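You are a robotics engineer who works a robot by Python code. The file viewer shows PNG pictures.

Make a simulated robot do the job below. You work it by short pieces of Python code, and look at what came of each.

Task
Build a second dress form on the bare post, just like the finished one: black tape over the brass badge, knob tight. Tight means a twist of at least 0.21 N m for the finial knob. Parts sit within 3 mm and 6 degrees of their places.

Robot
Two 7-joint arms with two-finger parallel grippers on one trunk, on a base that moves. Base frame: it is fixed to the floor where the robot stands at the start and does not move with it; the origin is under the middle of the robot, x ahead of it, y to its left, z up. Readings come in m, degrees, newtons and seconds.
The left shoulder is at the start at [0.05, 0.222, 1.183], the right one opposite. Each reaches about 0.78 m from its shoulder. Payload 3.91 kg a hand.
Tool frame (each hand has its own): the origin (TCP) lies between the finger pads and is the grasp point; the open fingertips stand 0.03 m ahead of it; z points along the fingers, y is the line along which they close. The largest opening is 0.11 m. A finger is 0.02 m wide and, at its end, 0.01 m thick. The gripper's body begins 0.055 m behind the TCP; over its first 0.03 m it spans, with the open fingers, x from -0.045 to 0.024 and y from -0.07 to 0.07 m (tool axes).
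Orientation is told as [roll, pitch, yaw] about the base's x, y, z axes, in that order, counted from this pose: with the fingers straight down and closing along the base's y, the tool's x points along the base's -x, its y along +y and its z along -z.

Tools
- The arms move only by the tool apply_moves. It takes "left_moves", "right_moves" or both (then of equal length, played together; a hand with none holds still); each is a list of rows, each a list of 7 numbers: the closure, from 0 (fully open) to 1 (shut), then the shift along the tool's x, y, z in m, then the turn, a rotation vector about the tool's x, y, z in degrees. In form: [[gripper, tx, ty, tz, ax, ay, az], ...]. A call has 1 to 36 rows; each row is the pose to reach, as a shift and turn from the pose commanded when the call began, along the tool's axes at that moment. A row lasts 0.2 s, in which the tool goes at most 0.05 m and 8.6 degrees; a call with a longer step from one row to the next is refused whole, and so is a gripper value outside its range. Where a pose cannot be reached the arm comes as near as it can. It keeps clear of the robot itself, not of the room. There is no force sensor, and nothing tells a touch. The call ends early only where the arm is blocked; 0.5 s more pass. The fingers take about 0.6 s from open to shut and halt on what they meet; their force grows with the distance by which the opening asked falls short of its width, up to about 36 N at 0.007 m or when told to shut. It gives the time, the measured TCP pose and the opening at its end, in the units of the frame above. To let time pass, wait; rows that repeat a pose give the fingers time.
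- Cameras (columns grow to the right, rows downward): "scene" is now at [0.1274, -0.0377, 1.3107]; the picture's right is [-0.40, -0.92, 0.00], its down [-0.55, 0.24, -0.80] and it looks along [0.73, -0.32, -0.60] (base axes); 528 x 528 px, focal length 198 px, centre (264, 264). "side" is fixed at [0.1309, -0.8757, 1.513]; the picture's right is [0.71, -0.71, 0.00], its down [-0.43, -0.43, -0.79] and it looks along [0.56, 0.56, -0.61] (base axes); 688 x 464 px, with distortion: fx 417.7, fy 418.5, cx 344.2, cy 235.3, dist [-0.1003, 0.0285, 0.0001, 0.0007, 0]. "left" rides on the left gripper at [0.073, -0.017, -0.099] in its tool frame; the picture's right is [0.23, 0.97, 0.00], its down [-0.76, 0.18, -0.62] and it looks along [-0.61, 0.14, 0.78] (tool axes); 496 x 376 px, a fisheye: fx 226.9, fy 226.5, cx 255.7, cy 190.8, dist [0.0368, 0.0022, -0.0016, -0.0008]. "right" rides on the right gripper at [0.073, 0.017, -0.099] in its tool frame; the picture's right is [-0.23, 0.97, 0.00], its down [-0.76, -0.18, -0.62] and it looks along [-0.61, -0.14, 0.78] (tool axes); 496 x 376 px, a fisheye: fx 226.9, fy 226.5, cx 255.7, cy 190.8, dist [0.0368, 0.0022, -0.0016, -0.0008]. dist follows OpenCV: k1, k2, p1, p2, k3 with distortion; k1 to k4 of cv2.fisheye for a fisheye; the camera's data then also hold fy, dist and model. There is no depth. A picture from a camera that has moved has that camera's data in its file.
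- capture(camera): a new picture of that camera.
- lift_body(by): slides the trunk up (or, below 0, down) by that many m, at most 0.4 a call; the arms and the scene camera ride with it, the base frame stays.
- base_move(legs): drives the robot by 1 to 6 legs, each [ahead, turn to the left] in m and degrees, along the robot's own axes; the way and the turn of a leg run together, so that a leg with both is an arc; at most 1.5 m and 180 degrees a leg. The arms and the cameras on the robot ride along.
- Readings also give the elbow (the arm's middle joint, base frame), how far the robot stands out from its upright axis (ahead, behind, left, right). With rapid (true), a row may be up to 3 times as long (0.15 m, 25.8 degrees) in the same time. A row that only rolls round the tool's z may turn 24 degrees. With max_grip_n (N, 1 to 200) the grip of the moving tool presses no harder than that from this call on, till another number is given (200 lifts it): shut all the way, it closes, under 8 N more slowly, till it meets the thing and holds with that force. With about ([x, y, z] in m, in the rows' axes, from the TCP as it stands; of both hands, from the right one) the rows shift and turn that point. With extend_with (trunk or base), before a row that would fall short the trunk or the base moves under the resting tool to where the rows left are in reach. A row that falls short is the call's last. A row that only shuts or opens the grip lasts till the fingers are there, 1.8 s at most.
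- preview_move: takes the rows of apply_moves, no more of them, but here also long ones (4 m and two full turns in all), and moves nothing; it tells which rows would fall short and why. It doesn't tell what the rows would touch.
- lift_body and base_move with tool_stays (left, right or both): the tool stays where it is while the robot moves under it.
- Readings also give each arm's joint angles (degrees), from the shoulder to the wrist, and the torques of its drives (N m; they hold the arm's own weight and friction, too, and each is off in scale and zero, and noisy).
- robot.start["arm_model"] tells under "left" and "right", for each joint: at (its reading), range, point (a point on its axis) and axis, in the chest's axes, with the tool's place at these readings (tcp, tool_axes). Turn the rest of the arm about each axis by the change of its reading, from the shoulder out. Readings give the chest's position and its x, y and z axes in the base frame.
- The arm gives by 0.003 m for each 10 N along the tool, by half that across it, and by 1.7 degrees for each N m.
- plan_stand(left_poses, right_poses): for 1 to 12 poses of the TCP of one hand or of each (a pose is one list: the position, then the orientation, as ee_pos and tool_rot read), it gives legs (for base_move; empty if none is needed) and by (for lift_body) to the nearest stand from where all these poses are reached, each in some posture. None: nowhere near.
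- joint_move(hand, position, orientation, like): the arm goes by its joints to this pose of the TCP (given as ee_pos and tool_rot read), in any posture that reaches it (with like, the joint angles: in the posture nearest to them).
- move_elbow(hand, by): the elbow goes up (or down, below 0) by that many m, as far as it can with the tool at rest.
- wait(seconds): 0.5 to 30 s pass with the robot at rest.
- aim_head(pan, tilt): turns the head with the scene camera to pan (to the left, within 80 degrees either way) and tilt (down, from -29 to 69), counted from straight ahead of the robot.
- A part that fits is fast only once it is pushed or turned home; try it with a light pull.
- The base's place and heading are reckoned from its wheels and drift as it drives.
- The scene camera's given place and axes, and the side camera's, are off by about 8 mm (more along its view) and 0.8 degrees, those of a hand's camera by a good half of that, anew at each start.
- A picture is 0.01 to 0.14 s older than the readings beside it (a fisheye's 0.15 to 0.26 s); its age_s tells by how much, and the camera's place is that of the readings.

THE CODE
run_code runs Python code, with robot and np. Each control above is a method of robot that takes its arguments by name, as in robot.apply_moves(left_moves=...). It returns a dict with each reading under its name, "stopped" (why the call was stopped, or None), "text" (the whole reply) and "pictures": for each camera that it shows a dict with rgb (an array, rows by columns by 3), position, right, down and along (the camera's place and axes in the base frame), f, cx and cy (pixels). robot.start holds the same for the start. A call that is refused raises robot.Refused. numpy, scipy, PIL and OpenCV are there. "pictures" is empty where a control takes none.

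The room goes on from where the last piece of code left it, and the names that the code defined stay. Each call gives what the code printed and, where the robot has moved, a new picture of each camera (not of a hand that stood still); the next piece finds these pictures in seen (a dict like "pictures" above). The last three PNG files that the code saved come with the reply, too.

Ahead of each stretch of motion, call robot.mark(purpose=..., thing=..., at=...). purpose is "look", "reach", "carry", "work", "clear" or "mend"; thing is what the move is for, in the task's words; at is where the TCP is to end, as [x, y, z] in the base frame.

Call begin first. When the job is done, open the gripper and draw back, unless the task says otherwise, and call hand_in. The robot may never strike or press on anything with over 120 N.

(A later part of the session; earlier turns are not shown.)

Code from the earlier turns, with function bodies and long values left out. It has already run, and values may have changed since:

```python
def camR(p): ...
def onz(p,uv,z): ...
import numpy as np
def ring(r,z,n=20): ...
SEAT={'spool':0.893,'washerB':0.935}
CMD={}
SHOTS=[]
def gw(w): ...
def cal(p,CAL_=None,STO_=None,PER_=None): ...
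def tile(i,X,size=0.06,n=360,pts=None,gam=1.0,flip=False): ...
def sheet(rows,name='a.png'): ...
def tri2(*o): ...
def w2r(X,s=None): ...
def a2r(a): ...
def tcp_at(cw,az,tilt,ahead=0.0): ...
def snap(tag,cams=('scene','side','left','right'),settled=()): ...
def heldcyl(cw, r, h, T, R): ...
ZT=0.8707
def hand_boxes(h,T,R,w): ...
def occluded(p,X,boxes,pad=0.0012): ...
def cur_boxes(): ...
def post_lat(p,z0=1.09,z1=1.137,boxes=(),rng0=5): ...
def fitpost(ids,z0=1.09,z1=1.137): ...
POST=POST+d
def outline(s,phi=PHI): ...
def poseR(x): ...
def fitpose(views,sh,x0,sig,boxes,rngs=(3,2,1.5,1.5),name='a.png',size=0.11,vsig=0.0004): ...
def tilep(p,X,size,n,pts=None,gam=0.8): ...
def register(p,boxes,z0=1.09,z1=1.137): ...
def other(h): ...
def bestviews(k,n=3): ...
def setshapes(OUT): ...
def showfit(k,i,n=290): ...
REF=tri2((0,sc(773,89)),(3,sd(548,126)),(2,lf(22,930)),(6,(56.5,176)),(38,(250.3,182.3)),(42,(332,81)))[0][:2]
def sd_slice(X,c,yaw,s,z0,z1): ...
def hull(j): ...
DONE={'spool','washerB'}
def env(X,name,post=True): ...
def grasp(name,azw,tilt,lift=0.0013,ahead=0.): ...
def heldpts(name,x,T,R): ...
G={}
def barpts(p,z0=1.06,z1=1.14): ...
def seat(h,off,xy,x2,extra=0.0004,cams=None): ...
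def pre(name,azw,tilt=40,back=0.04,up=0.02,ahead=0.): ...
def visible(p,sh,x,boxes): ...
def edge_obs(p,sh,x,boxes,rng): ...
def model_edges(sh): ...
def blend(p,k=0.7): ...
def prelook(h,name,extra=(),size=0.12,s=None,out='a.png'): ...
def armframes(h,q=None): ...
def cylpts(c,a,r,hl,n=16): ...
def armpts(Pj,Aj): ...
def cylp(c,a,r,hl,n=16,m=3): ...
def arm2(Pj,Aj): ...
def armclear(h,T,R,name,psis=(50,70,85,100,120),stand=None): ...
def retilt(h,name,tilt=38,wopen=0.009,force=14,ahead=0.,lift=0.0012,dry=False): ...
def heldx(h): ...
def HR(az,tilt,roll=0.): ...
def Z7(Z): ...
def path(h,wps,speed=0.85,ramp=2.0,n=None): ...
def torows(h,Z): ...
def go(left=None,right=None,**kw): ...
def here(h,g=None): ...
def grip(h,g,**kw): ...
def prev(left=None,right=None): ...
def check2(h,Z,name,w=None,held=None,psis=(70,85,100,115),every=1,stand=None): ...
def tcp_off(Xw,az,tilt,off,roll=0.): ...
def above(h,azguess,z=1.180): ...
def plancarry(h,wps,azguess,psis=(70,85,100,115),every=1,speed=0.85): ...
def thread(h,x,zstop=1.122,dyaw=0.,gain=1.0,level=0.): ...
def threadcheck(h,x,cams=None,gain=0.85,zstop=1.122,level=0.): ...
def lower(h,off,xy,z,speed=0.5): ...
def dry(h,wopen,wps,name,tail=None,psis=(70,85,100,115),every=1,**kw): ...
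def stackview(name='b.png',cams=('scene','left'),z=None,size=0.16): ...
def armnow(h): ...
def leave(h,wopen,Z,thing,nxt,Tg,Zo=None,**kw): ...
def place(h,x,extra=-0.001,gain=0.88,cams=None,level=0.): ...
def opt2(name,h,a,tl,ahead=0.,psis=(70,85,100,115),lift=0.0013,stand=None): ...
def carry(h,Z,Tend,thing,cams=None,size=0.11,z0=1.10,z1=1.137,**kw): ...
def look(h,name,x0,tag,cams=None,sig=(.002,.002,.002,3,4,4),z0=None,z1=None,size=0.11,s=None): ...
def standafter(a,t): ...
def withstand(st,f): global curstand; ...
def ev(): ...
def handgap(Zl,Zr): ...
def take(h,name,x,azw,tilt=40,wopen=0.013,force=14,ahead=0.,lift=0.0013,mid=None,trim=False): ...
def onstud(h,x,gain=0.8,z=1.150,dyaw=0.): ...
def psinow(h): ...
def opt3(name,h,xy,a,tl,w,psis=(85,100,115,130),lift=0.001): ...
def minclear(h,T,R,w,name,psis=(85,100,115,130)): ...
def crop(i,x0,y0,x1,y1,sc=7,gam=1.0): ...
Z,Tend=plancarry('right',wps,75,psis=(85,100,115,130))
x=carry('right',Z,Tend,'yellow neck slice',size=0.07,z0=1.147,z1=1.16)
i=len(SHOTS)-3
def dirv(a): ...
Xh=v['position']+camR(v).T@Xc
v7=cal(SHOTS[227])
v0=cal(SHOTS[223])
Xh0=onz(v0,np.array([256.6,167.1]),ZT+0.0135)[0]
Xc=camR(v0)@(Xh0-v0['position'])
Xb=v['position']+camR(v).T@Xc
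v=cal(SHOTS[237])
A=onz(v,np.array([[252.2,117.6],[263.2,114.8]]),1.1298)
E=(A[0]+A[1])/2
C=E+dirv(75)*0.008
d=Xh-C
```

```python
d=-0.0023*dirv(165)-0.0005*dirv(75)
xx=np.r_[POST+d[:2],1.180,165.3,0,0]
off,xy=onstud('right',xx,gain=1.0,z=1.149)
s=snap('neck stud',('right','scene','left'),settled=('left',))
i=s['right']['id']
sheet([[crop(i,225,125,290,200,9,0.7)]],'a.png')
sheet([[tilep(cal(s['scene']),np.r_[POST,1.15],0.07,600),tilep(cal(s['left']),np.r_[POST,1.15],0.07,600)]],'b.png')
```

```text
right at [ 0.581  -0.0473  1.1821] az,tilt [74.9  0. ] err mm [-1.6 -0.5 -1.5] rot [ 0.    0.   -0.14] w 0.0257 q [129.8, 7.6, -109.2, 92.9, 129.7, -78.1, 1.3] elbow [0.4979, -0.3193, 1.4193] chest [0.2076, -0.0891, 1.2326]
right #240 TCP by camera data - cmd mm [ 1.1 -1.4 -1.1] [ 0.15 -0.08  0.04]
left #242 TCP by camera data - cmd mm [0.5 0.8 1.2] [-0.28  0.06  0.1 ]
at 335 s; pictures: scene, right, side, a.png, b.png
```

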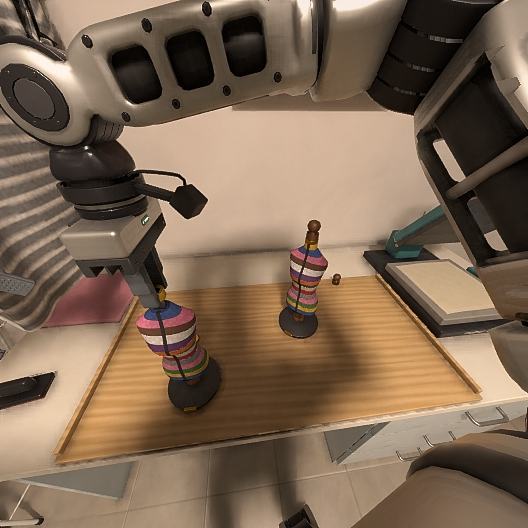

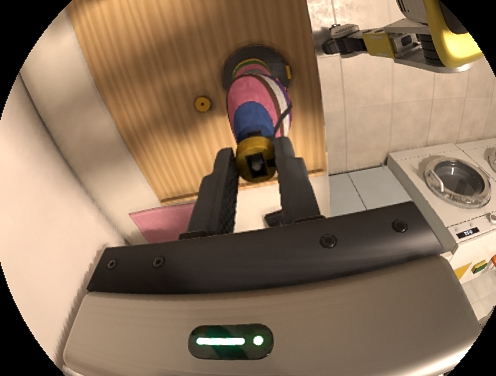

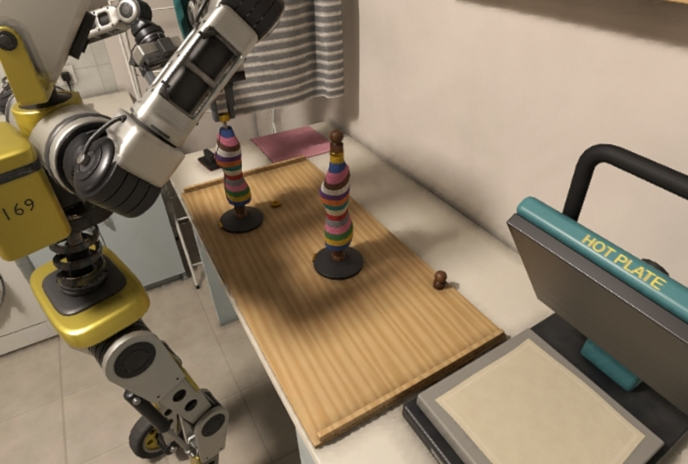

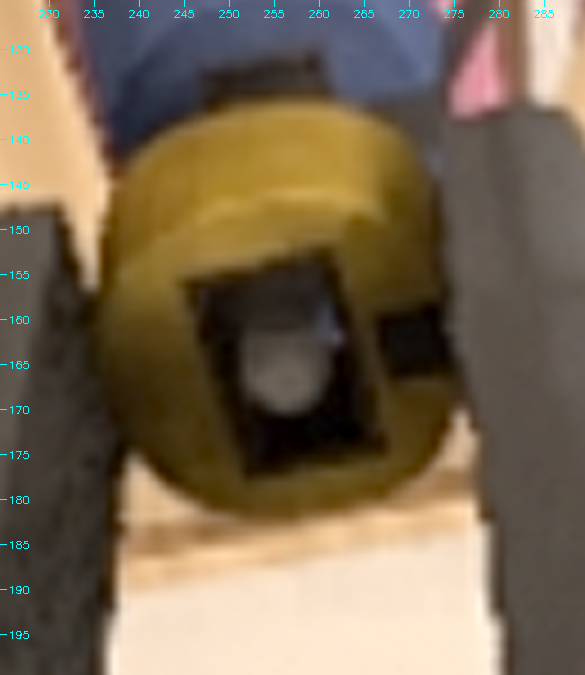

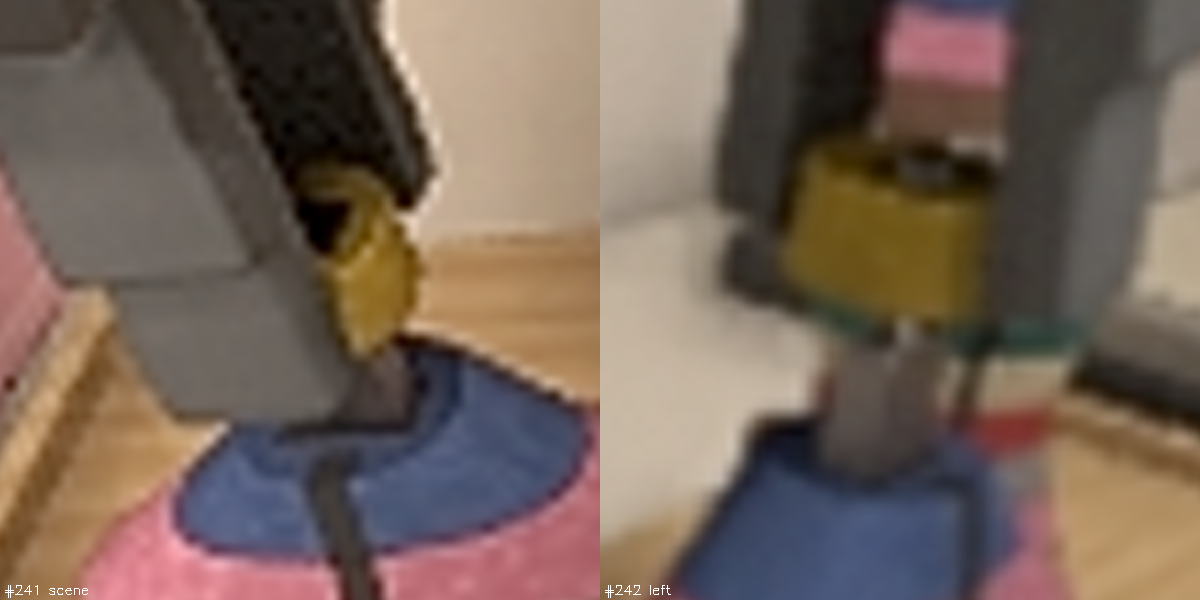

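```python
c=CMD['right']; print(c['T']); xy2=xy+(0.0005*dirv(75)-0.0002*dirv(165))[:2]
Z=path('right',[(tcp_off([*xy2,1.1455],c['az'],0,off),c['az'],0,1),(tcp_off([*xy2,SEAT['neck']+0.0005],c['az'],0,off),c['az'],0,1)],speed=0.12,ramp=1.5)
print(len(Z)); go(right=Z)
s=snap('neck seat',('right','scene','left'),settled=('left',))
i=s['right']['id']
sheet([[crop(i,215,115,295,210,7,0.7)]],'a.png')
sheet([[tilep(cal(s['scene']),np.r_[POST,1.135],0.07,600),tilep(cal(s['left']),np.r_[POST,1.135],0.07,600)]],'b.png')
```

```text
[ 0.5826 -0.0468  1.1836]
5
right at [ 0.5826 -0.0464  1.164 ] az,tilt [74.9  0. ] err mm [-0.3 -0.1 -0.9] rot [ 0.    0.   -0.14] w 0.0257 q [128.1, 7.4, -110.1, 94.4, 127.9, -75.9, 2.4] elbow [0.5041, -0.3197, 1.4117] chest [0.2077, -0.089, 1.2326]
right #243 TCP by camera data - cmd mm [ 1.  -1.9 -0.8] [ 0.13 -0.06  0.02]
left #245 TCP by camera data - cmd mm [0.5 0.8 1.1] [-0.28  0.07  0.1 ]
at 336 s; pictures: scene, right, side, a.png, b.png
```

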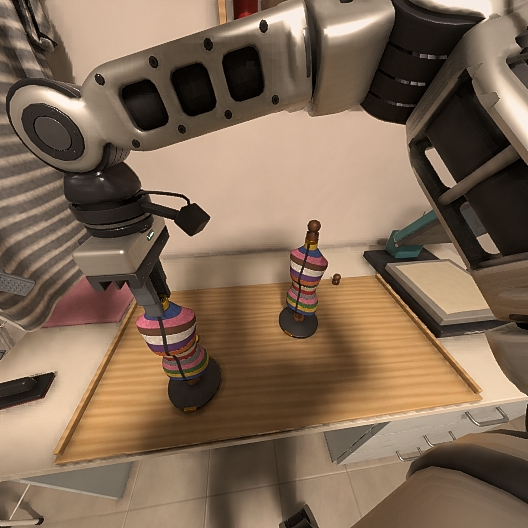

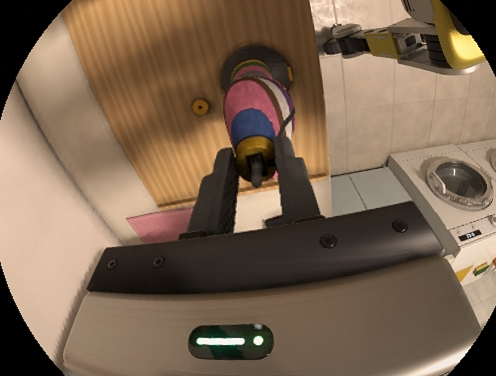

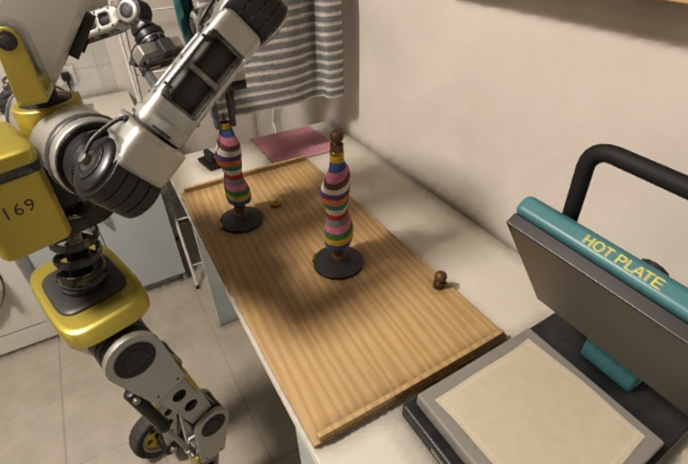

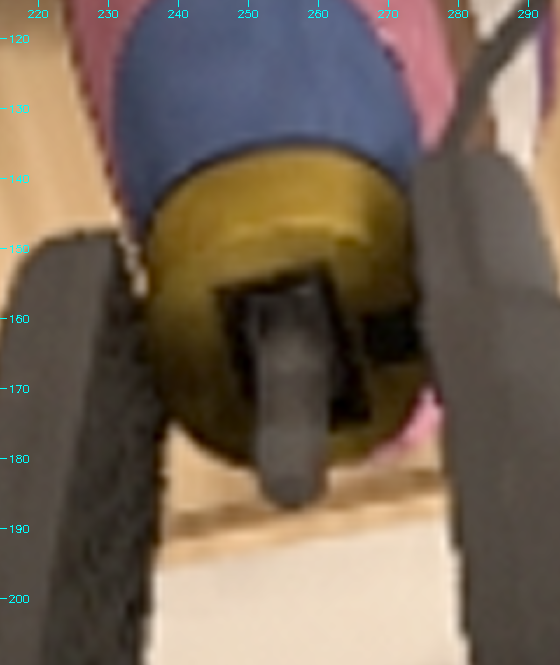

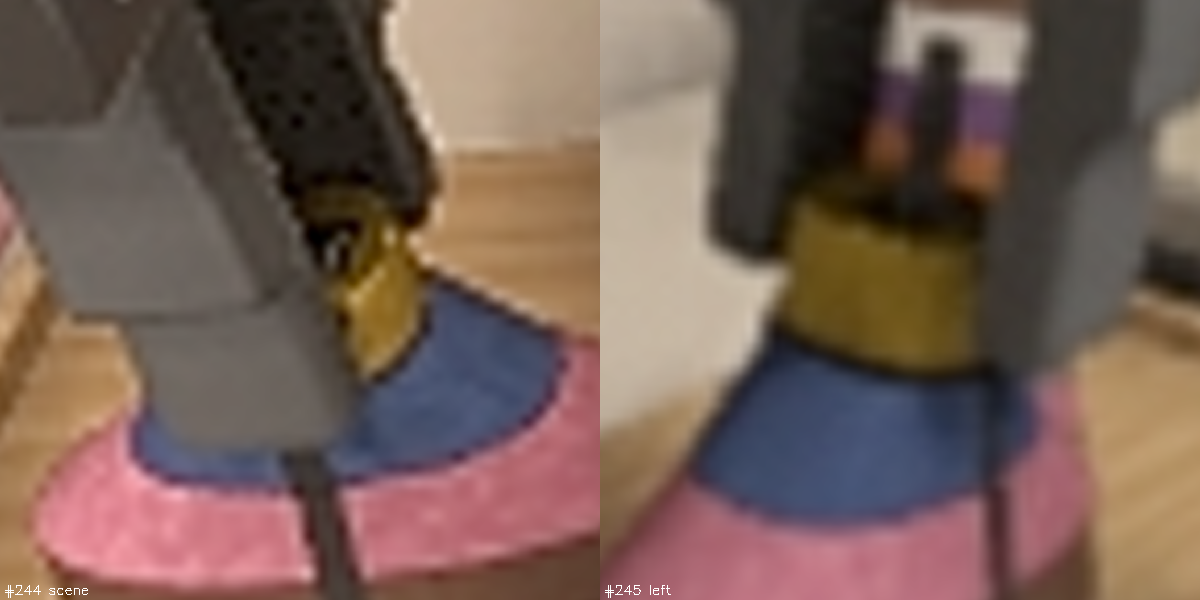

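```python
W0=np.array([0.6898,-0.0541,ZT+0.004])
pts=np.vstack([ring(0.015,0)+[*W0[:2],ZT],ring(0.015,0.008)+[*W0[:2],ZT],ring(0.0037,0.008)+[*W0[:2],ZT]])
sheet([[tile(i,W0,0.06,400,pts=pts[::2]) for i in (224,230,243)],[tile(i,W0,0.06,400,pts=pts[::2]) for i in (235,245,242)]],'a.png')
# the finished form's top in the hand camera views
ids=[p['id'] for p in SHOTS if p['cam'] in('right','left') and np.linalg.norm(cal(p)['position']-[*REF,1.15])<0.25]
print(ids,[SHOTS[i]['tag'] for i in ids])
```

```text
[42, 59, 67, 70, 72, 74, 93, 95, 97, 99, 101, 103, 106, 109, 111, 115, 116, 119, 122, 152, 155, 158, 194, 233] ['B', 'blue above', 'yellow above', 'yellow above', 'yellow in', 'yellow seat', 'pink pre', 'pink lifted', 'pink lifted', 'pink lifted 2', 'pink lifted 3', 'pink above', 'pink in', 'pink seat', 'gray pre', 'gray pre', 'gray above', 'gray in', 'gray seat', 'teal above', 'teal in', 'teal seat', 'brown pre', 'neck pre']
at 336 s; pictures: a.png
```

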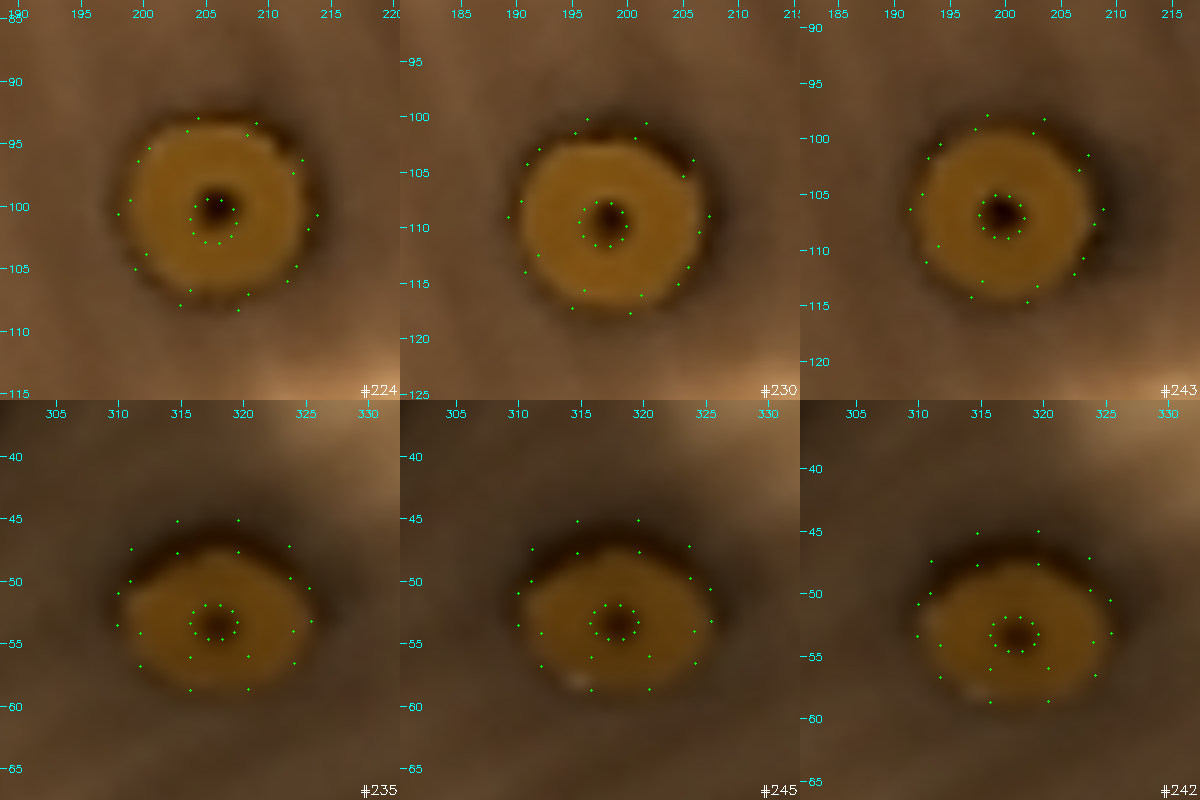

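```python
DONE.add('neck') if isinstance(DONE,set) else DONE.append('neck')
for azw in (120,135,150,165,180,195):
    for tl in (0,):
        Tw=tcp_at([0.6898,-0.0541,ZT+0.001],a2r(azw),tl); print(azw,tl,Tw,minclear('right',Tw,HR(a2r(azw),tl,0),0.044,'washerS'), minclear('right',Tw+[0,0,0.1],HR(a2r(azw),tl,0),0.044,'washerS'),minclear('right',Tw+[0,0,0.16],HR(a2r(azw),tl,0),0.044,'washerS'))
azr=a2r(165); Tw=tcp_at([0.6898,-0.0541,ZT+0.001],azr,0)
print(armclear('right',Tw,HR(azr,0,0),'washerS',psis=(70,85,100,115,130,140)))
c=CMD['right']; Tp=Tw+[0.003,0,0.045]
wps=[(c['T']+[0,0,0.045],77,0,gw(0.044)),((0.655,-0.060,1.222),110,0,gw(0.044)),((0.705,-0.058,1.13),155,0,gw(0.044)),((0.703,-0.055,1.03),azr,0,gw(0.044)),(Tp,azr,0,gw(0.044))]
Z=dry('right',0.044,wps,'washerS',tail=[np.r_[Tw,azr,0,gw(0.044)]],psis=(85,100,115,130))
print(handgap(np.array([here('left',CMD['left']['g'])]*len(Z)),Z))
```

```text
120 0 [ 0.6917 -0.0534  0.9017] (np.float64(0.01258991090049969), 'stack', np.float64(15.215594200200343)) (np.float64(0.020976135679661157), 'stack', np.float64(20.60371300338683)) (np.float64(0.025078834009501734), 'stack', np.float64(20.248203145675262))
135 0 [ 0.6917 -0.0534  0.9017] (np.float64(0.013282526771065449), 'stack', np.float64(15.215594200200343)) (np.float64(0.021673678576454407), 'stack', np.float64(20.60371300338683)) (np.float64(0.02571766954774859), 'stack', np.float64(20.248203145675234))
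150 0 [ 0.6917 -0.0534  0.9017] (np.float64(0.018256853976314588), 'stack', np.float64(15.215594200200343)) (np.float64(0.026637692540486993), 'stack', np.float64(20.60371300338683)) (np.float64(0.03011771714371658), 'stack', np.float64(20.248203145675276))
165 0 [ 0.6917 -0.0534  0.9017] (np.float64(0.02693951185521591), 'stack', np.float64(15.215594200200343)) (np.float64(0.02980386469542605), 'arm/ref', np.float64(20.60371300338683)) (np.float64(0.033759653972172406), 'arm/ref', np.float64(20.248203145675234))
180 0 [ 0.6917 -0.0534  0.9017] (np.float64(0.02749359243768694), 'stack', np.float64(15.215594200200343)) (np.float64(0.02980386469542605), 'arm/ref', np.float64(20.60371300338683)) (np.float64(0.033759653972172406), 'arm/ref', np.float64(20.248203145675276))
195 0 [ 0.6917 -0.0534  0.9017] (np.float64(0.019303052546339645), 'stack', np.float64(15.215594200200343)) (np.float64(0.027300360136723642), 'stack', np.float64(20.60371300338683)) (np.float64(0.0309621655399717), 'stack', np.float64(20.248203145675248))
  psi70 mg26 wrist/stack 34 q=[66, 4, -80, 65, 65, -87, -103]
  psi85 mg27 wrist/stack 35 q=[74, 4, -93, 65, 77, -79, -101]
  psi100 mg25 wrist/stack 35 q=[82, 3, -106, 65, 90, -71, -100]
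  psi115 mg22 wrist/stack 35 q=[89, 0, -119, 65, 103, -63, -101]
  psi130 mg15 wrist/stack 34 q=[95, -5, -132, 65, 117, -56, -104]
  psi140 mg7 fore/stack 31 q=[99, -9, -140, 65, 127, -51, -107]
 0 [ 0.583 -0.046  1.173]   75  0 stack 8 post 16 tab 272 | q4 93 q6 -84 q7 6 mg [10 20 30 29] arm [ 57 116 168 168]
 1 [ 0.583 -0.046  1.198]   75  0 post 17 stack 24 tab 297 | q4 90 q6 -87 q7 4 mg [ 7 18 27 30] arm [ 70 128 185 193]
 2 [ 0.591 -0.048  1.215]   81  0 post 23 stack 41 tab 314 | q4 87 q6 -89 q7 -3 mg [ 6 16 25 30] arm [ 80 136 191 206]
 3 [ 0.608 -0.052  1.219]   89  0 post 23 stack 44 tab 318 | q4 83 q6 -90 q7 -14 mg [ 5 15 24 29] arm [ 82 138 190 203]
 4 [ 0.626 -0.056  1.221]   96  0 post 25 stack 46 tab 319 | q4 79 q6 -91 q7 -24 mg [ 5 15 23 29] arm [ 84 138 187 198]
 5 [ 0.642 -0.059  1.222]  103  0 post 34 stack 49 tab 320 | q4 75 q6 -92 q7 -35 mg [ 5 14 23 28] arm [ 85 137 185 194]
 6 [ 0.655 -0.06   1.222]  110  0 post 45 stack 55 tab 321 | q4 72 q6 -93 q7 -44 mg [ 5 14 22 27] arm [ 86 136 182 191]
 7 [ 0.666 -0.06   1.219]  117  0 post 54 stack 59 tab 318 | q4 69 q6 -93 q7 -53 mg [ 6 14 22 26] arm [ 86 133 179 188]
 8 [ 0.676 -0.06   1.211]  124  0 post 62 stack 63 tab 310 | q4 67 q6 -92 q7 -62 mg [ 6 15 22 25] arm [ 83 128 174 185]
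 9 [ 0.685 -0.06   1.2  ]  131  0 stack 67 post 71 tab 298 | q4 66 q6 -91 q7 -70 mg [ 7 16 23 25] arm [ 78 121 166 182]
10 [ 0.694 -0.059  1.184]  138  0 stack 72 post 81 tab 283 | q4 65 q6 -90 q7 -78 mg [ 9 17 25 24] arm [ 71 113 157 179]
11 [ 0.7   -0.059  1.165]  145  0 stack 76 post 78 tab 263 | q4 64 q6 -88 q7 -86 mg [11 19 26 23] arm [ 62 102 147 177]
12 [ 0.705 -0.058  1.14 ]  152  0 post 70 stack 74 tab 238 | q4 65 q6 -85 q7 -93 mg [13 21 26 23] arm [ 51  89 134 157]
13 [ 0.705 -0.057  1.103]  159  0 stack 60 post 68 tab 201 | q4 67 q6 -82 q7 -98 mg [17 25 27 23] arm [ 38  69 114 127]
14 [ 0.704 -0.056  1.062]  163  0 stack 49 post 68 tab 160 | q4 68 q6 -77 q7 -101 mg [20 28 26 23] arm [36 49 93 96]
15 [ 0.703 -0.055  1.02 ]  165  0 stack 46 post 67 tab 119 | q4 68 q6 -73 q7 -102 mg [24 28 26 21] arm [36 34 71 74]
16 [ 0.699 -0.054  0.979]  165  0 stack 42 post 62 tab 78 | q4 68 q6 -69 q7 -101 mg [28 28 25 19] arm [38 33 53 55]
17 [ 0.696 -0.053  0.955]  165  0 stack 38 post 57 tab 54 | q4 68 q6 -67 q7 -100 mg [28 27 24 18] arm [37 35 45 45]
18 [ 0.695 -0.053  0.947]  165  0 stack 35 pbase 51 tab 46 | q4 67 q6 -67 q7 -100 mg [28 27 24 18] arm [36 36 43 43]
19 [ 0.692 -0.053  0.902]  165  0 stack 26 pbase 37 tab 1 | q4 64 q6 -63 q7 -100 mg [27 26 23 15] arm [35 36 35 34]
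20 rows: every row is in reach
hand to hand [79, 89, 94, 104, 115, 124, 129, 130, 126, 121, 114, 108, 104, 103, 104, 108, 106, 109, 111]
None
at 336 s; pictures: scene, side
```

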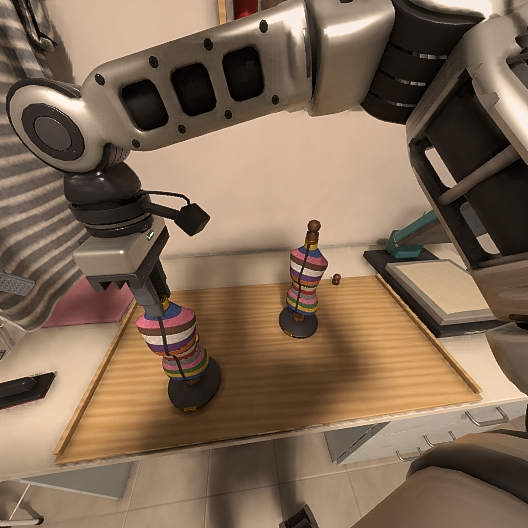

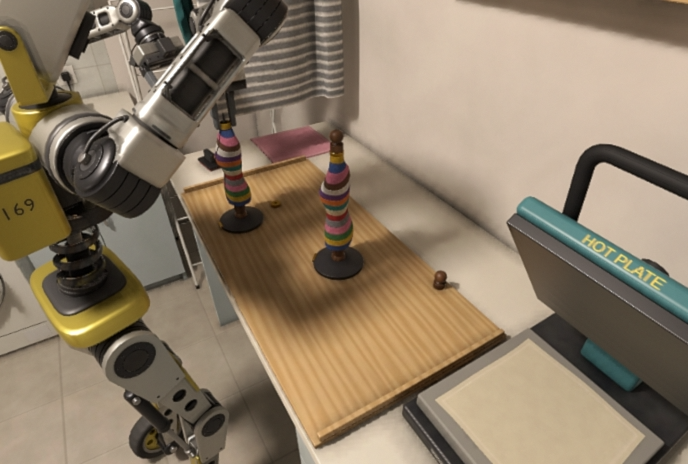

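```python
azr=a2r(170); Tw=tcp_at([0.6898,-0.0541,ZT+0.001],azr,0); Tp=Tw+[0.003,0,0.045]
wps=[(c['T']+[0,0,0.046],76,0,gw(0.044)),((0.655,-0.060,1.222),110,0,gw(0.044)),((0.707,-0.058,1.13),158,0,gw(0.044)),((0.704,-0.055,1.03),azr,0,gw(0.044)),(Tp,azr,0,gw(0.044))]
g0=CMD['right']['g']; CMD['right']['g']=gw(0.044); Z=path('right',wps,ramp=2.5,speed=0.8); CMD['right']['g']=g0
leave('right',0.044,Z,'yellow neck slice','small brass washer',Tw)
armnow('right'); print(psinow('right'))
s=snap('washerS pre',('right',)); i=s['right']['id']
sheet([[tile(i,W0,0.06,700,pts=pts)]],'a.png')
stackview(size=0.12,z=1.13)
```

```text
right at [ 0.5826 -0.0464  1.1638] az,tilt [74.9  0. ] err mm [-0.3 -0.1 -1.1] rot [ 0.    0.   -0.14] w 0.044 q [128.1, 7.4, -110.1, 94.5, 127.8, -75.8, 2.4] elbow [0.5041, -0.3197, 1.4117] chest [0.2076, -0.089, 1.2326]
right at [ 0.6944 -0.0529  0.9472] az,tilt [170.    0.3] err mm [-0.3  0.5  0.5] rot [ 0.05  0.3  -0.04] w 0.044 q [91.2, 2.4, -112.7, 67.9, 100.4, -69.7, -104.5] elbow [0.5651, -0.2943, 1.234] chest [0.2077, -0.089, 1.2328]
{'wrist': {'post': 58, 'ref': 227}, 'fore': {'post': 61, 'ref': 49}, 'elbow': {'post': 205, 'ref': 34}, 'upper': {'post': 218, 'ref': 97}}
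110.0
right #246 TCP by camera data - cmd mm [-0.   0.7 -1.1] [ 0.1   0.36 -0.02]
left #248 TCP by camera data - cmd mm [0.5 0.9 1.1] [-0.29  0.07  0.1 ]
at 341 s; pictures: scene, right, side, a.png, b.png
```

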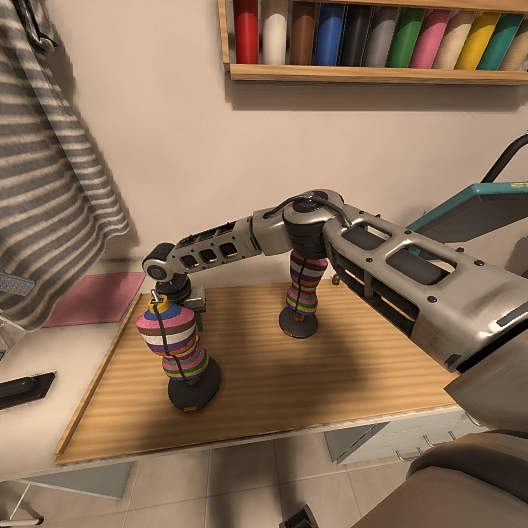

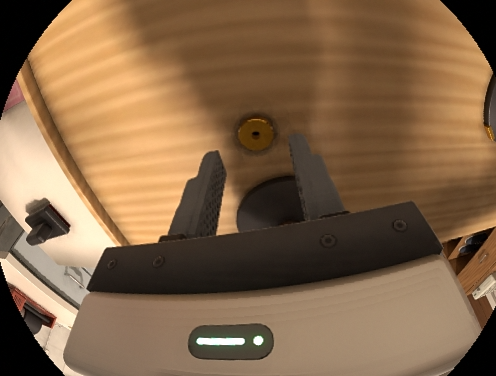

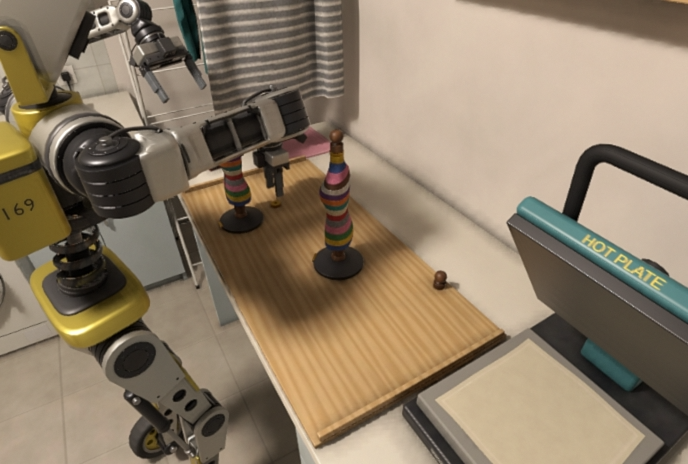

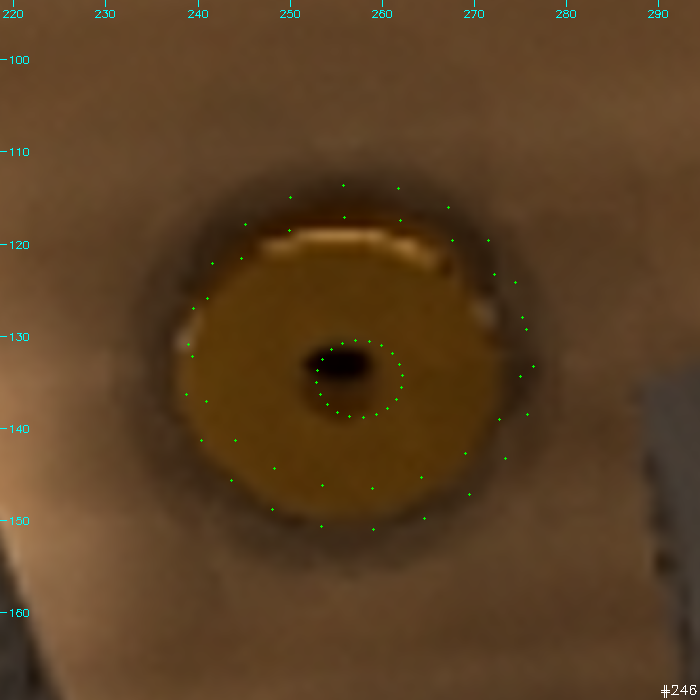

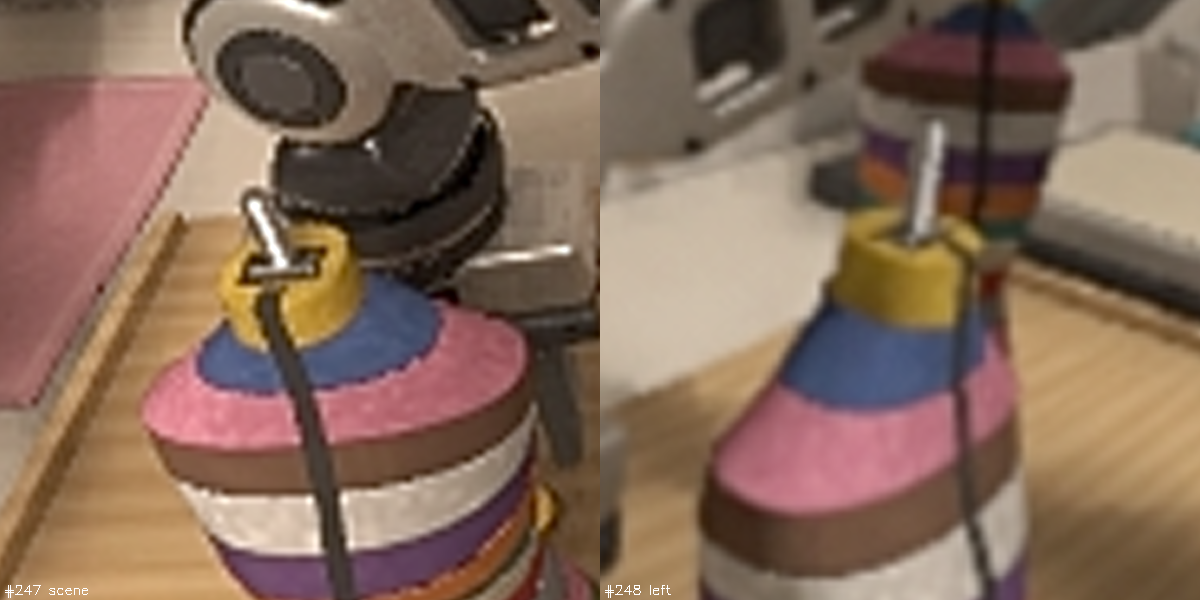

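```python
v=blend(SHOTS[246],0.4); Wc=onz(v,np.array([255.3,134.9]),ZT+0.007)[0]; print(Wc)
c=CMD['right']; Tw=tcp_at([Wc[0],Wc[1],ZT+0.0015],c['az'],0); g=gw(0.042)
Z=path('right',[(Tw+[0,0,0.016],c['az'],0,g),(Tw,c['az'],0,g)],speed=0.42)
print(armclear('right',Tw,c['R'],'washerS',psis=(100,110,120)))
go(right=Z); grip('right',1.0,max_grip_n=14); armnow('right')
s=snap('washerS held',('right',)); i=s['right']['id']; sheet([[crop(i,220,120,295,190,10,0.6)]],'a.png')
```

```text
[ 0.6897 -0.0524  0.8777]
  psi100 mg25 wrist/stack 35 q=[82, 2, -106, 64, 90, -71, -105]
  psi110 mg23 wrist/stack 35 q=[87, 1, -115, 64, 98, -66, -105]
  psi120 mg20 wrist/stack 34 q=[91, -2, -123, 64, 107, -61, -106]
right at [ 0.6899 -0.0526  0.9013] az,tilt [170.   -0.1] err mm [-1.7 -0.9 -0.9] rot [-0.02 -0.1  -0.04] w 0.042 q [86.6, 0.7, -115.3, 64.8, 98.0, -65.7, -104.7] elbow [0.5626, -0.2841, 1.2062] chest [0.2074, -0.0891, 1.2331]
right at [ 0.6899 -0.0526  0.9013] az,tilt [170.   -0.1] err mm [-1.7 -0.9 -0.9] rot [-0.02 -0.1  -0.04] w 0.0275 q [86.5, 0.7, -115.3, 64.8, 98.0, -65.7, -104.8] elbow [0.5626, -0.2841, 1.2062] chest [0.2074, -0.0891, 1.2331]
{'wrist': {'post': 54, 'ref': 221}, 'fore': {'post': 56, 'ref': 55}, 'elbow': {'post': 185, 'ref': 40}, 'upper': {'post': 201, 'ref': 99}}
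right #249 TCP by camera data - cmd mm [ 1.  -0.   0.3] [ 0.08 -0.04 -0.04]
at 344 s; pictures: scene, right, side, a.png
```

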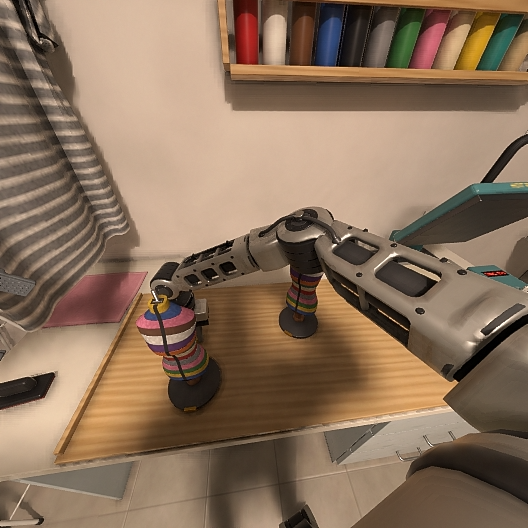

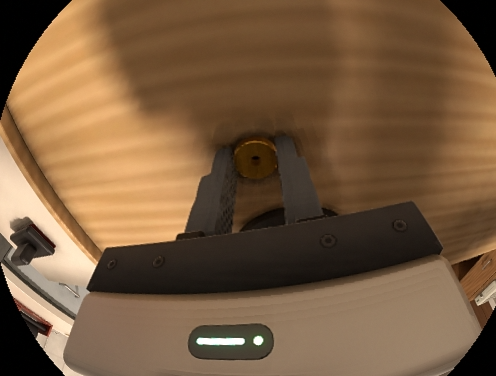

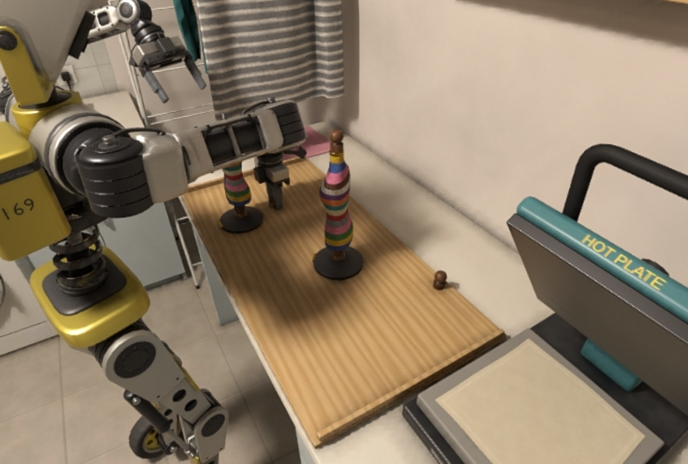

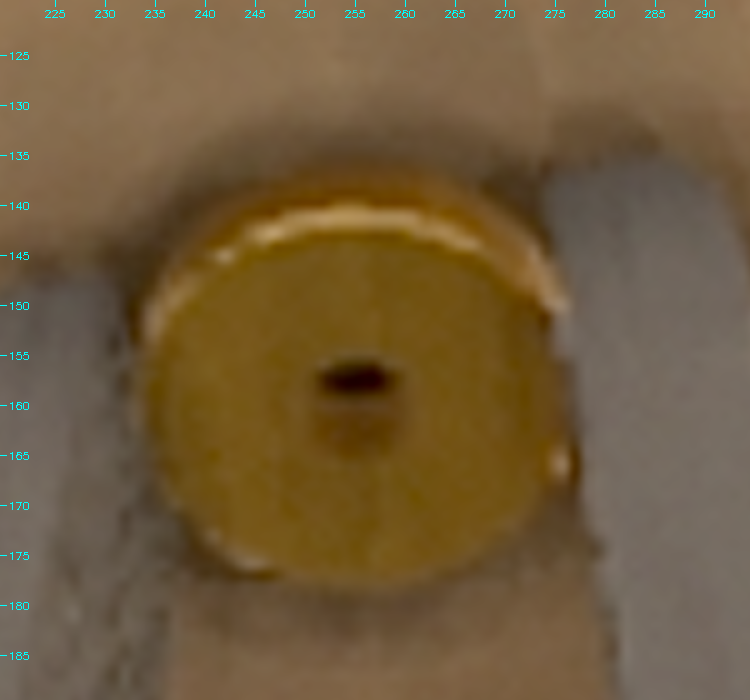

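```python
c=CMD['right']; T_=c['T'].copy(); p=SHOTS[249]; v=cal(p)
HW=0.0072
Xh0=onz(v,np.array([255.2,160.3]),ZT+HW)[0]; XcW=camR(v)@(Xh0-v['position'])
offc=p['Rc'].T@(w2r(np.r_[Xh0[:2],ZT])-p['Tc']); print(Xh0,offc)
G['right']=dict(name='washerS',w=0.0275,off=offc,dyaw=0,held=heldcyl(np.r_[Xh0[:2],ZT],0.014,0.008,c['T'],c['R']),tilt=0)
Ta=tcp_off([*POST,1.1915],c['az'],0,offc)
wps=[(T_+[0.004,0,0.05],c['az'],0,1),((0.701,-0.054,1.06),c['az'],0,1),((0.685,-0.052,1.195),c['az'],0,1),((0.63,-0.048,1.232),c['az'],0,1),(Ta,c['az'],0,1)]
Z=path('right',wps,ramp=3,speed=0.8); Zd=[np.r_[tcp_off([*POST,z],c['az'],0,offc),c['az'],0,1,0] for z in (1.165,1.145)]
check2('right',np.vstack([Z,Zd]),'washerS',w=0.0275,held=G['right']['held'],psis=(85,100,115,130)); prev(right=np.vstack([Z,Zd]))
handgap(np.array([here('left',CMD['left']['g'])]*(len(Z)+2)),np.vstack([Z,Zd]))
```

```text
[ 0.6903 -0.0522  0.8779] [-0.0005 -0.0002  0.0318]
 0 [ 0.692 -0.052  0.908]  170  0 stack 28 pbase 39 tab 7 held:pbase 37 | q4 64 q6 -63 q7 -105 mg [27 26 22 16] arm [36 36 36 34]
 1 [ 0.694 -0.052  0.927]  170  0 stack 31 pbase 42 tab 26 held:pbase 40 | q4 65 q6 -65 q7 -105 mg [27 26 23 17] arm [37 39 39 37]
 2 [ 0.696 -0.052  0.958]  170  0 stack 40 post 58 tab 57 held:pbase 58 | q4 67 q6 -68 q7 -105 mg [28 27 24 18] arm [39 36 47 46]
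 3 [ 0.698 -0.052  0.995]  170  0 stack 43 post 64 tab 94 held:stack 66 | q4 68 q6 -71 q7 -106 mg [27 28 25 20] arm [37 32 60 60]
 4 [ 0.7   -0.054  1.032]  170  0 stack 45 post 66 tab 131 held:stack 72 | q4 69 q6 -74 q7 -106 mg [23 28 26 22] arm [38 38 76 76]
 5 [ 0.701 -0.054  1.069]  170  0 stack 50 post 66 tab 168 held:stack 78 | q4 68 q6 -78 q7 -107 mg [20 28 26 23] arm [36 53 98 99]
 6 [ 0.699 -0.054  1.107]  170  0 stack 59 post 66 tab 205 held:stack 75 | q4 68 q6 -82 q7 -108 mg [16 25 26 23] arm [ 39  72 118 126]
 7 [ 0.695 -0.053  1.144]  170  0 post 70 stack 76 tab 243 held:stack 73 | q4 67 q6 -86 q7 -108 mg [13 21 26 23] arm [ 53  92 138 156]
 8 [ 0.689 -0.052  1.18 ]  170  0 stack 79 post 89 tab 279 held:stack 76 | q4 65 q6 -89 q7 -108 mg [ 9 17 25 23] arm [ 70 111 157 174]
 9 [ 0.672 -0.051  1.212]  170  0 stack 74 post 75 tab 311 held:stack 71 | q4 67 q6 -92 q7 -106 mg [ 6 14 22 24] arm [ 85 129 176 177]
10 [ 0.64  -0.049  1.231]  170  0 post 54 stack 65 tab 329 held:post 51 | q4 73 q6 -93 q7 -101 mg [ 4 13 21 26] arm [ 92 140 189 185]
11 [ 0.609 -0.047  1.231]  170  0 post 37 stack 56 tab 329 held:post 34 | q4 81 q6 -92 q7 -95 mg [ 4 14 23 28] arm [ 89 142 195 198]
12 [ 0.591 -0.047  1.226]  170  0 post 31 stack 51 tab 325 held:post 29 | q4 85 q6 -91 q7 -92 mg [ 5 15 24 29] arm [ 86 141 195 204]
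13 [ 0.585 -0.047  1.223]  170  0 post 29 stack 48 tab 322 held:post 28 | q4 87 q6 -90 q7 -91 mg [ 5 15 24 29] arm [ 84 140 195 206]
14 [ 0.585 -0.047  1.197]  170  0 post 10 stack 22 tab 296 held:post 9 | q4 90 q6 -87 q7 -89 mg [ 8 18 27 29] arm [ 70 128 184 192]
15 [ 0.585 -0.047  1.177]  170  0 stack 2 post 7 tab 276 held:stack 0 | q4 92 q6 -85 q7 -88 mg [ 9 20 30 29] arm [ 60 118 172 172]
16 rows: every row is in reach
hand to hand [125, 116, 106, 103, 107, 101, 97, 94, 99, 108, 94, 87, 83, 82, 82, 82]
at 344 s; pictures: scene, side
```

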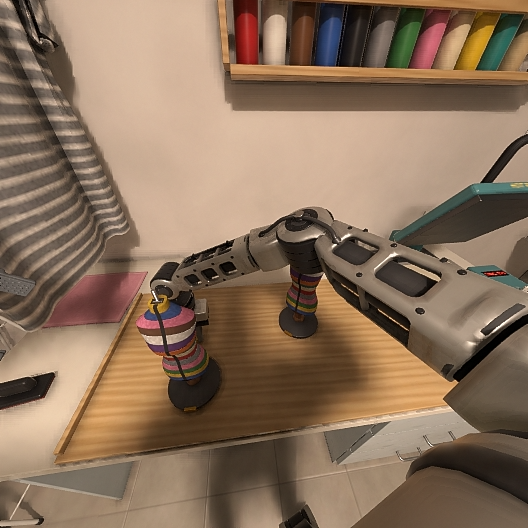

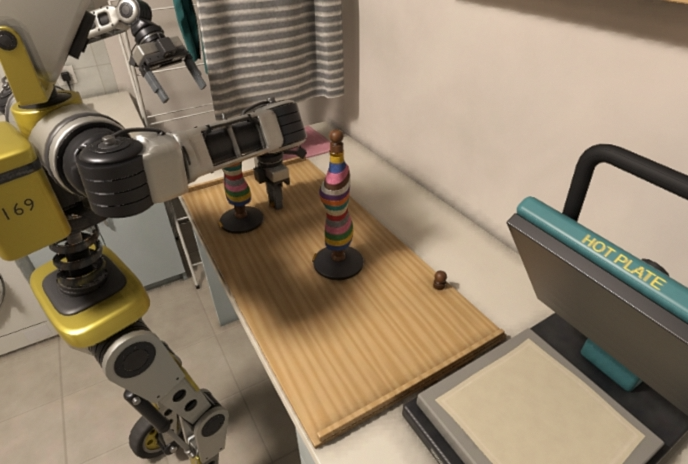

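```python
Ta=tcp_off([*POST,1.2015],c['az'],0,offc)
wps=[(T_+[0.004,0,0.05],c['az'],0,1),((0.701,-0.054,1.06),c['az'],0,1),((0.685,-0.052,1.20),c['az'],0,1),((0.63,-0.048,1.24),c['az'],0,1),(Ta,c['az'],0,1)]
Z=path('right',wps,ramp=3,speed=0.75)
robot.mark(purpose='carry',thing='small brass washer',at=list(tcp_off([*POST,1.144],c['az'],0,offc))); go(right=Z); print(psinow('right'))
s=snap('washerS above',('right','scene','left'),settled=('left',)); i=s['right']['id']
sheet([[crop(i,225,95,290,185,10,0.8)]],'a.png')
sheet([[tile(i+1,np.r_[POST,1.175],0.085,700),tile(i+2,np.r_[POST,1.175],0.085,700)]],'b.png')
```

```text
right at [ 0.5844 -0.0475  1.2304] az,tilt [170.   -0.1] err mm [-0.9 -1.  -2.9] rot [-0.02 -0.1  -0.04] w 0.0274 q [122.3, 9.4, -93.3, 87.7, 121.6, -93.4, -89.5] elbow [0.5191, -0.3277, 1.3952] chest [0.209, -0.0883, 1.2355]
110.0
right #250 TCP by camera data - cmd mm [ 0.3 -1.9 -2.6] [-0.03 -0.11 -0.04]
left #252 TCP by camera data - cmd mm [0.5 0.9 1.1] [-0.29  0.08  0.1 ]
at 348 s; pictures: scene, right, side, a.png, b.png
```

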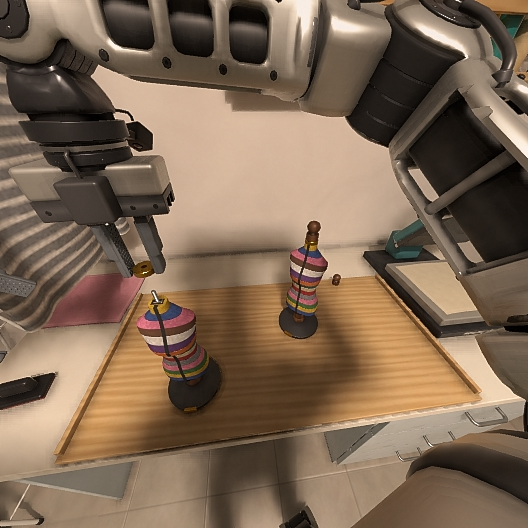

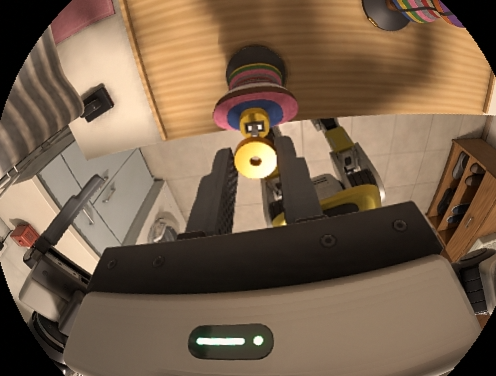

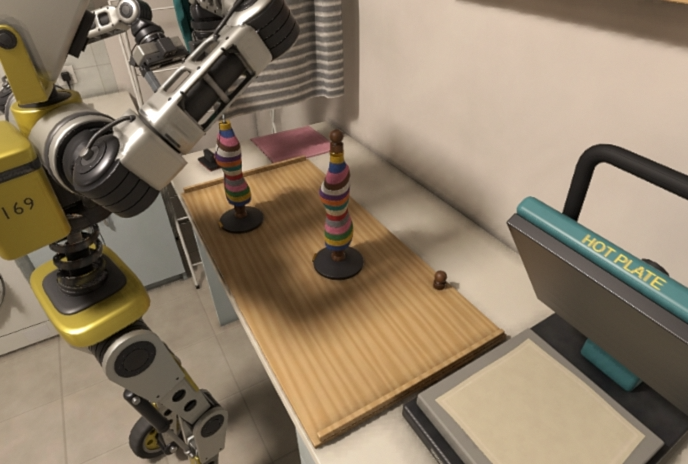

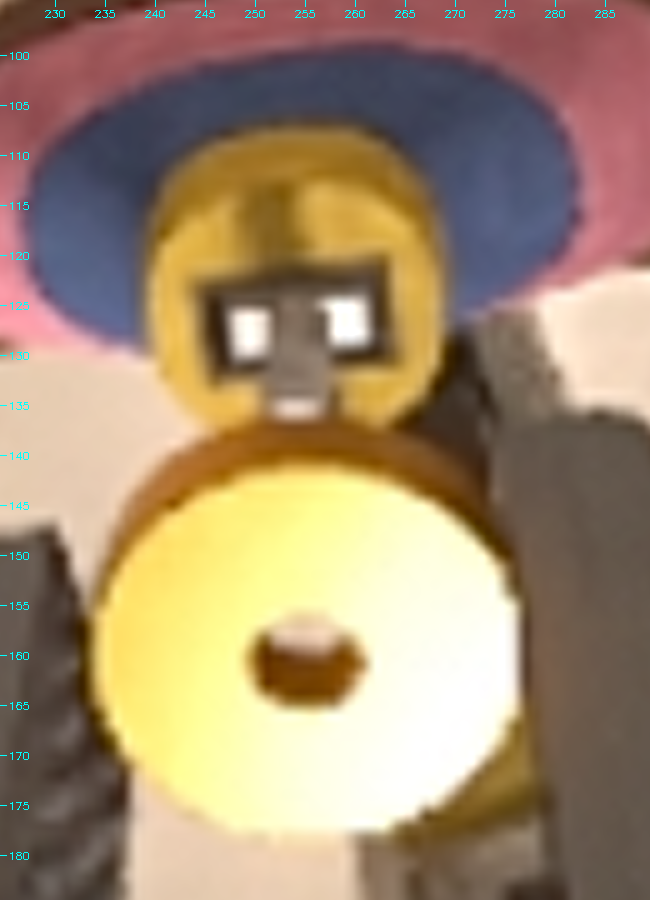

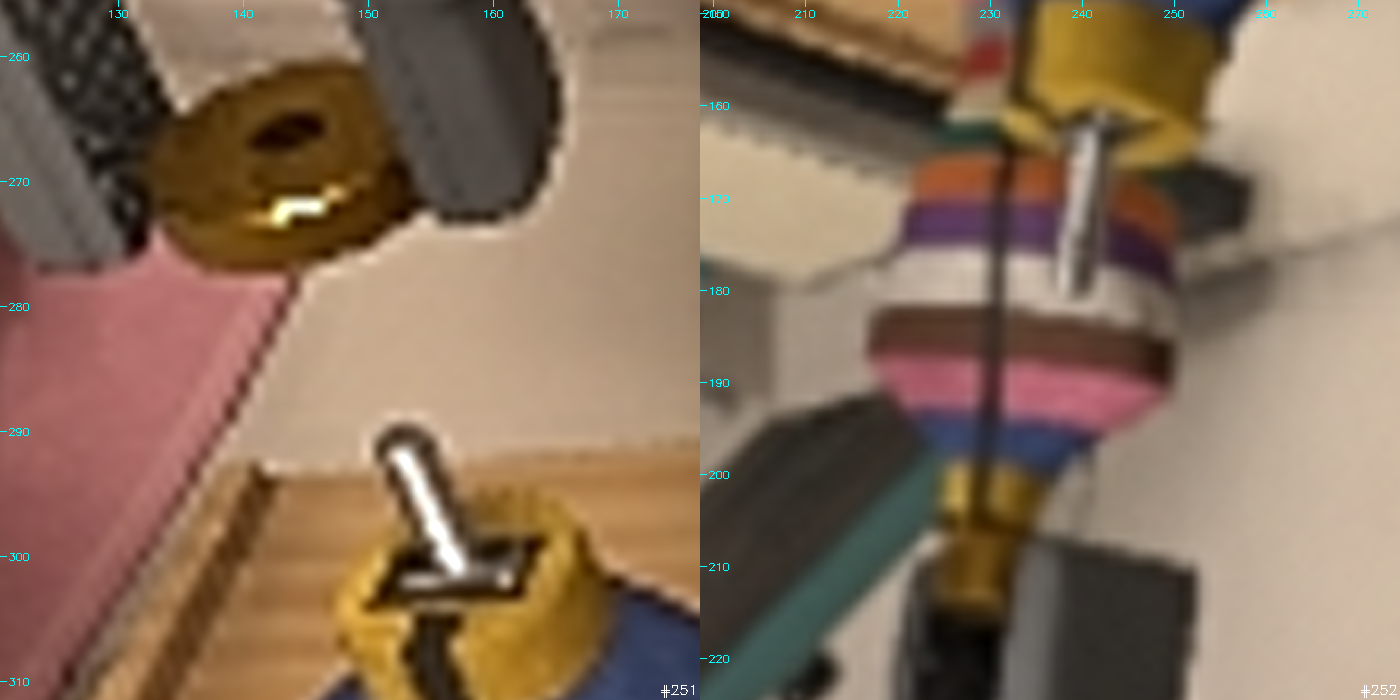

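```python
v=cal(SHOTS[250]); v0=cal(SHOTS[249])
Xh0=onz(v0,np.array([255.2,160.5]),ZT+HW)[0]; Xc=camR(v0)@(Xh0-v0['position']); Xh=v['position']+camR(v).T@Xc; print('hole top',Xh,((Xh[:2]-POST)*1000).round(1))
a_=dirv(170); l_=dirv(260)
for nm,uv,z in (('bar',(254.2,127.2),1.143),('bar',(254.2,127.2),1.142),('tip near edge',(254.2,134.3),1.1645),('tip near edge',(254.2,134.3),1.163)):
    S=onz(v,np.array(uv),z)[0]+(0.0028*a_ if 'tip' in nm else 0); d=Xh-S; print(nm,z,((S[:2]-POST)*1000).round(1),'hole-stud along/lateral',(d@a_*1000).round(1),(d@l_*1000).round(1))
# triangulate from scene + left + right: hole top and stud tip
X1,r1=tri2((250,(255.2,160.5)),(251,(143.7,266.0))); X2,r2=tri2((250,(254.2,137.2)),(251,(152.7,291.0)),(252,(239.2,180.0))); X3,r3=tri2((250,(254.2,137.2)),(251,(152.7,291.0)))
print(X1,r1,X2,r2,X3,r3)
print(tri2((250,(254.2,127.2)),(251,(157.0,301.2))))
print(tri2((240,(256.0,165.4)),(243,(256.3,182.2)),(250,(254.2,137.2))))
```

```text
hole top [ 0.5832 -0.0488  1.2061] [ 0.2 -1.9]
bar 1.143 [-2.6  0.3] hole-stud along/lateral -3.1 1.7
bar 1.142 [-3.   0.5] hole-stud along/lateral -3.5 1.8
tip near edge 1.1645 [-2.8 -0.4] hole-stud along/lateral -3.2 0.9
tip near edge 1.163 [-3.4 -0.1] hole-stud along/lateral -3.9 1.1
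[ 0.5837 -0.0494  1.207 ] [array([ 0.6, -0.4]), array([-0.4,  0. ])] [ 0.5818 -0.0473  1.1654] [array([-0.1, -1. ]), array([-0.5, -0.7]), array([-1. , -0.7])] [ 0.5808 -0.0473  1.1649] [array([ 0.5, -0.3]), array([-0.4,  0. ])]
(array([ 0.5807, -0.047 ,  1.1439]), [array([ 0.2, -0.1]), array([-0.2,  0. ])])
(array([ 0.5813, -0.0479,  1.1641]), [array([0.8, 0. ]), array([1.1, 1.5]), array([ 0.9, -1.4])])
at 348 s; pictures: none, as the robot has not moved
```

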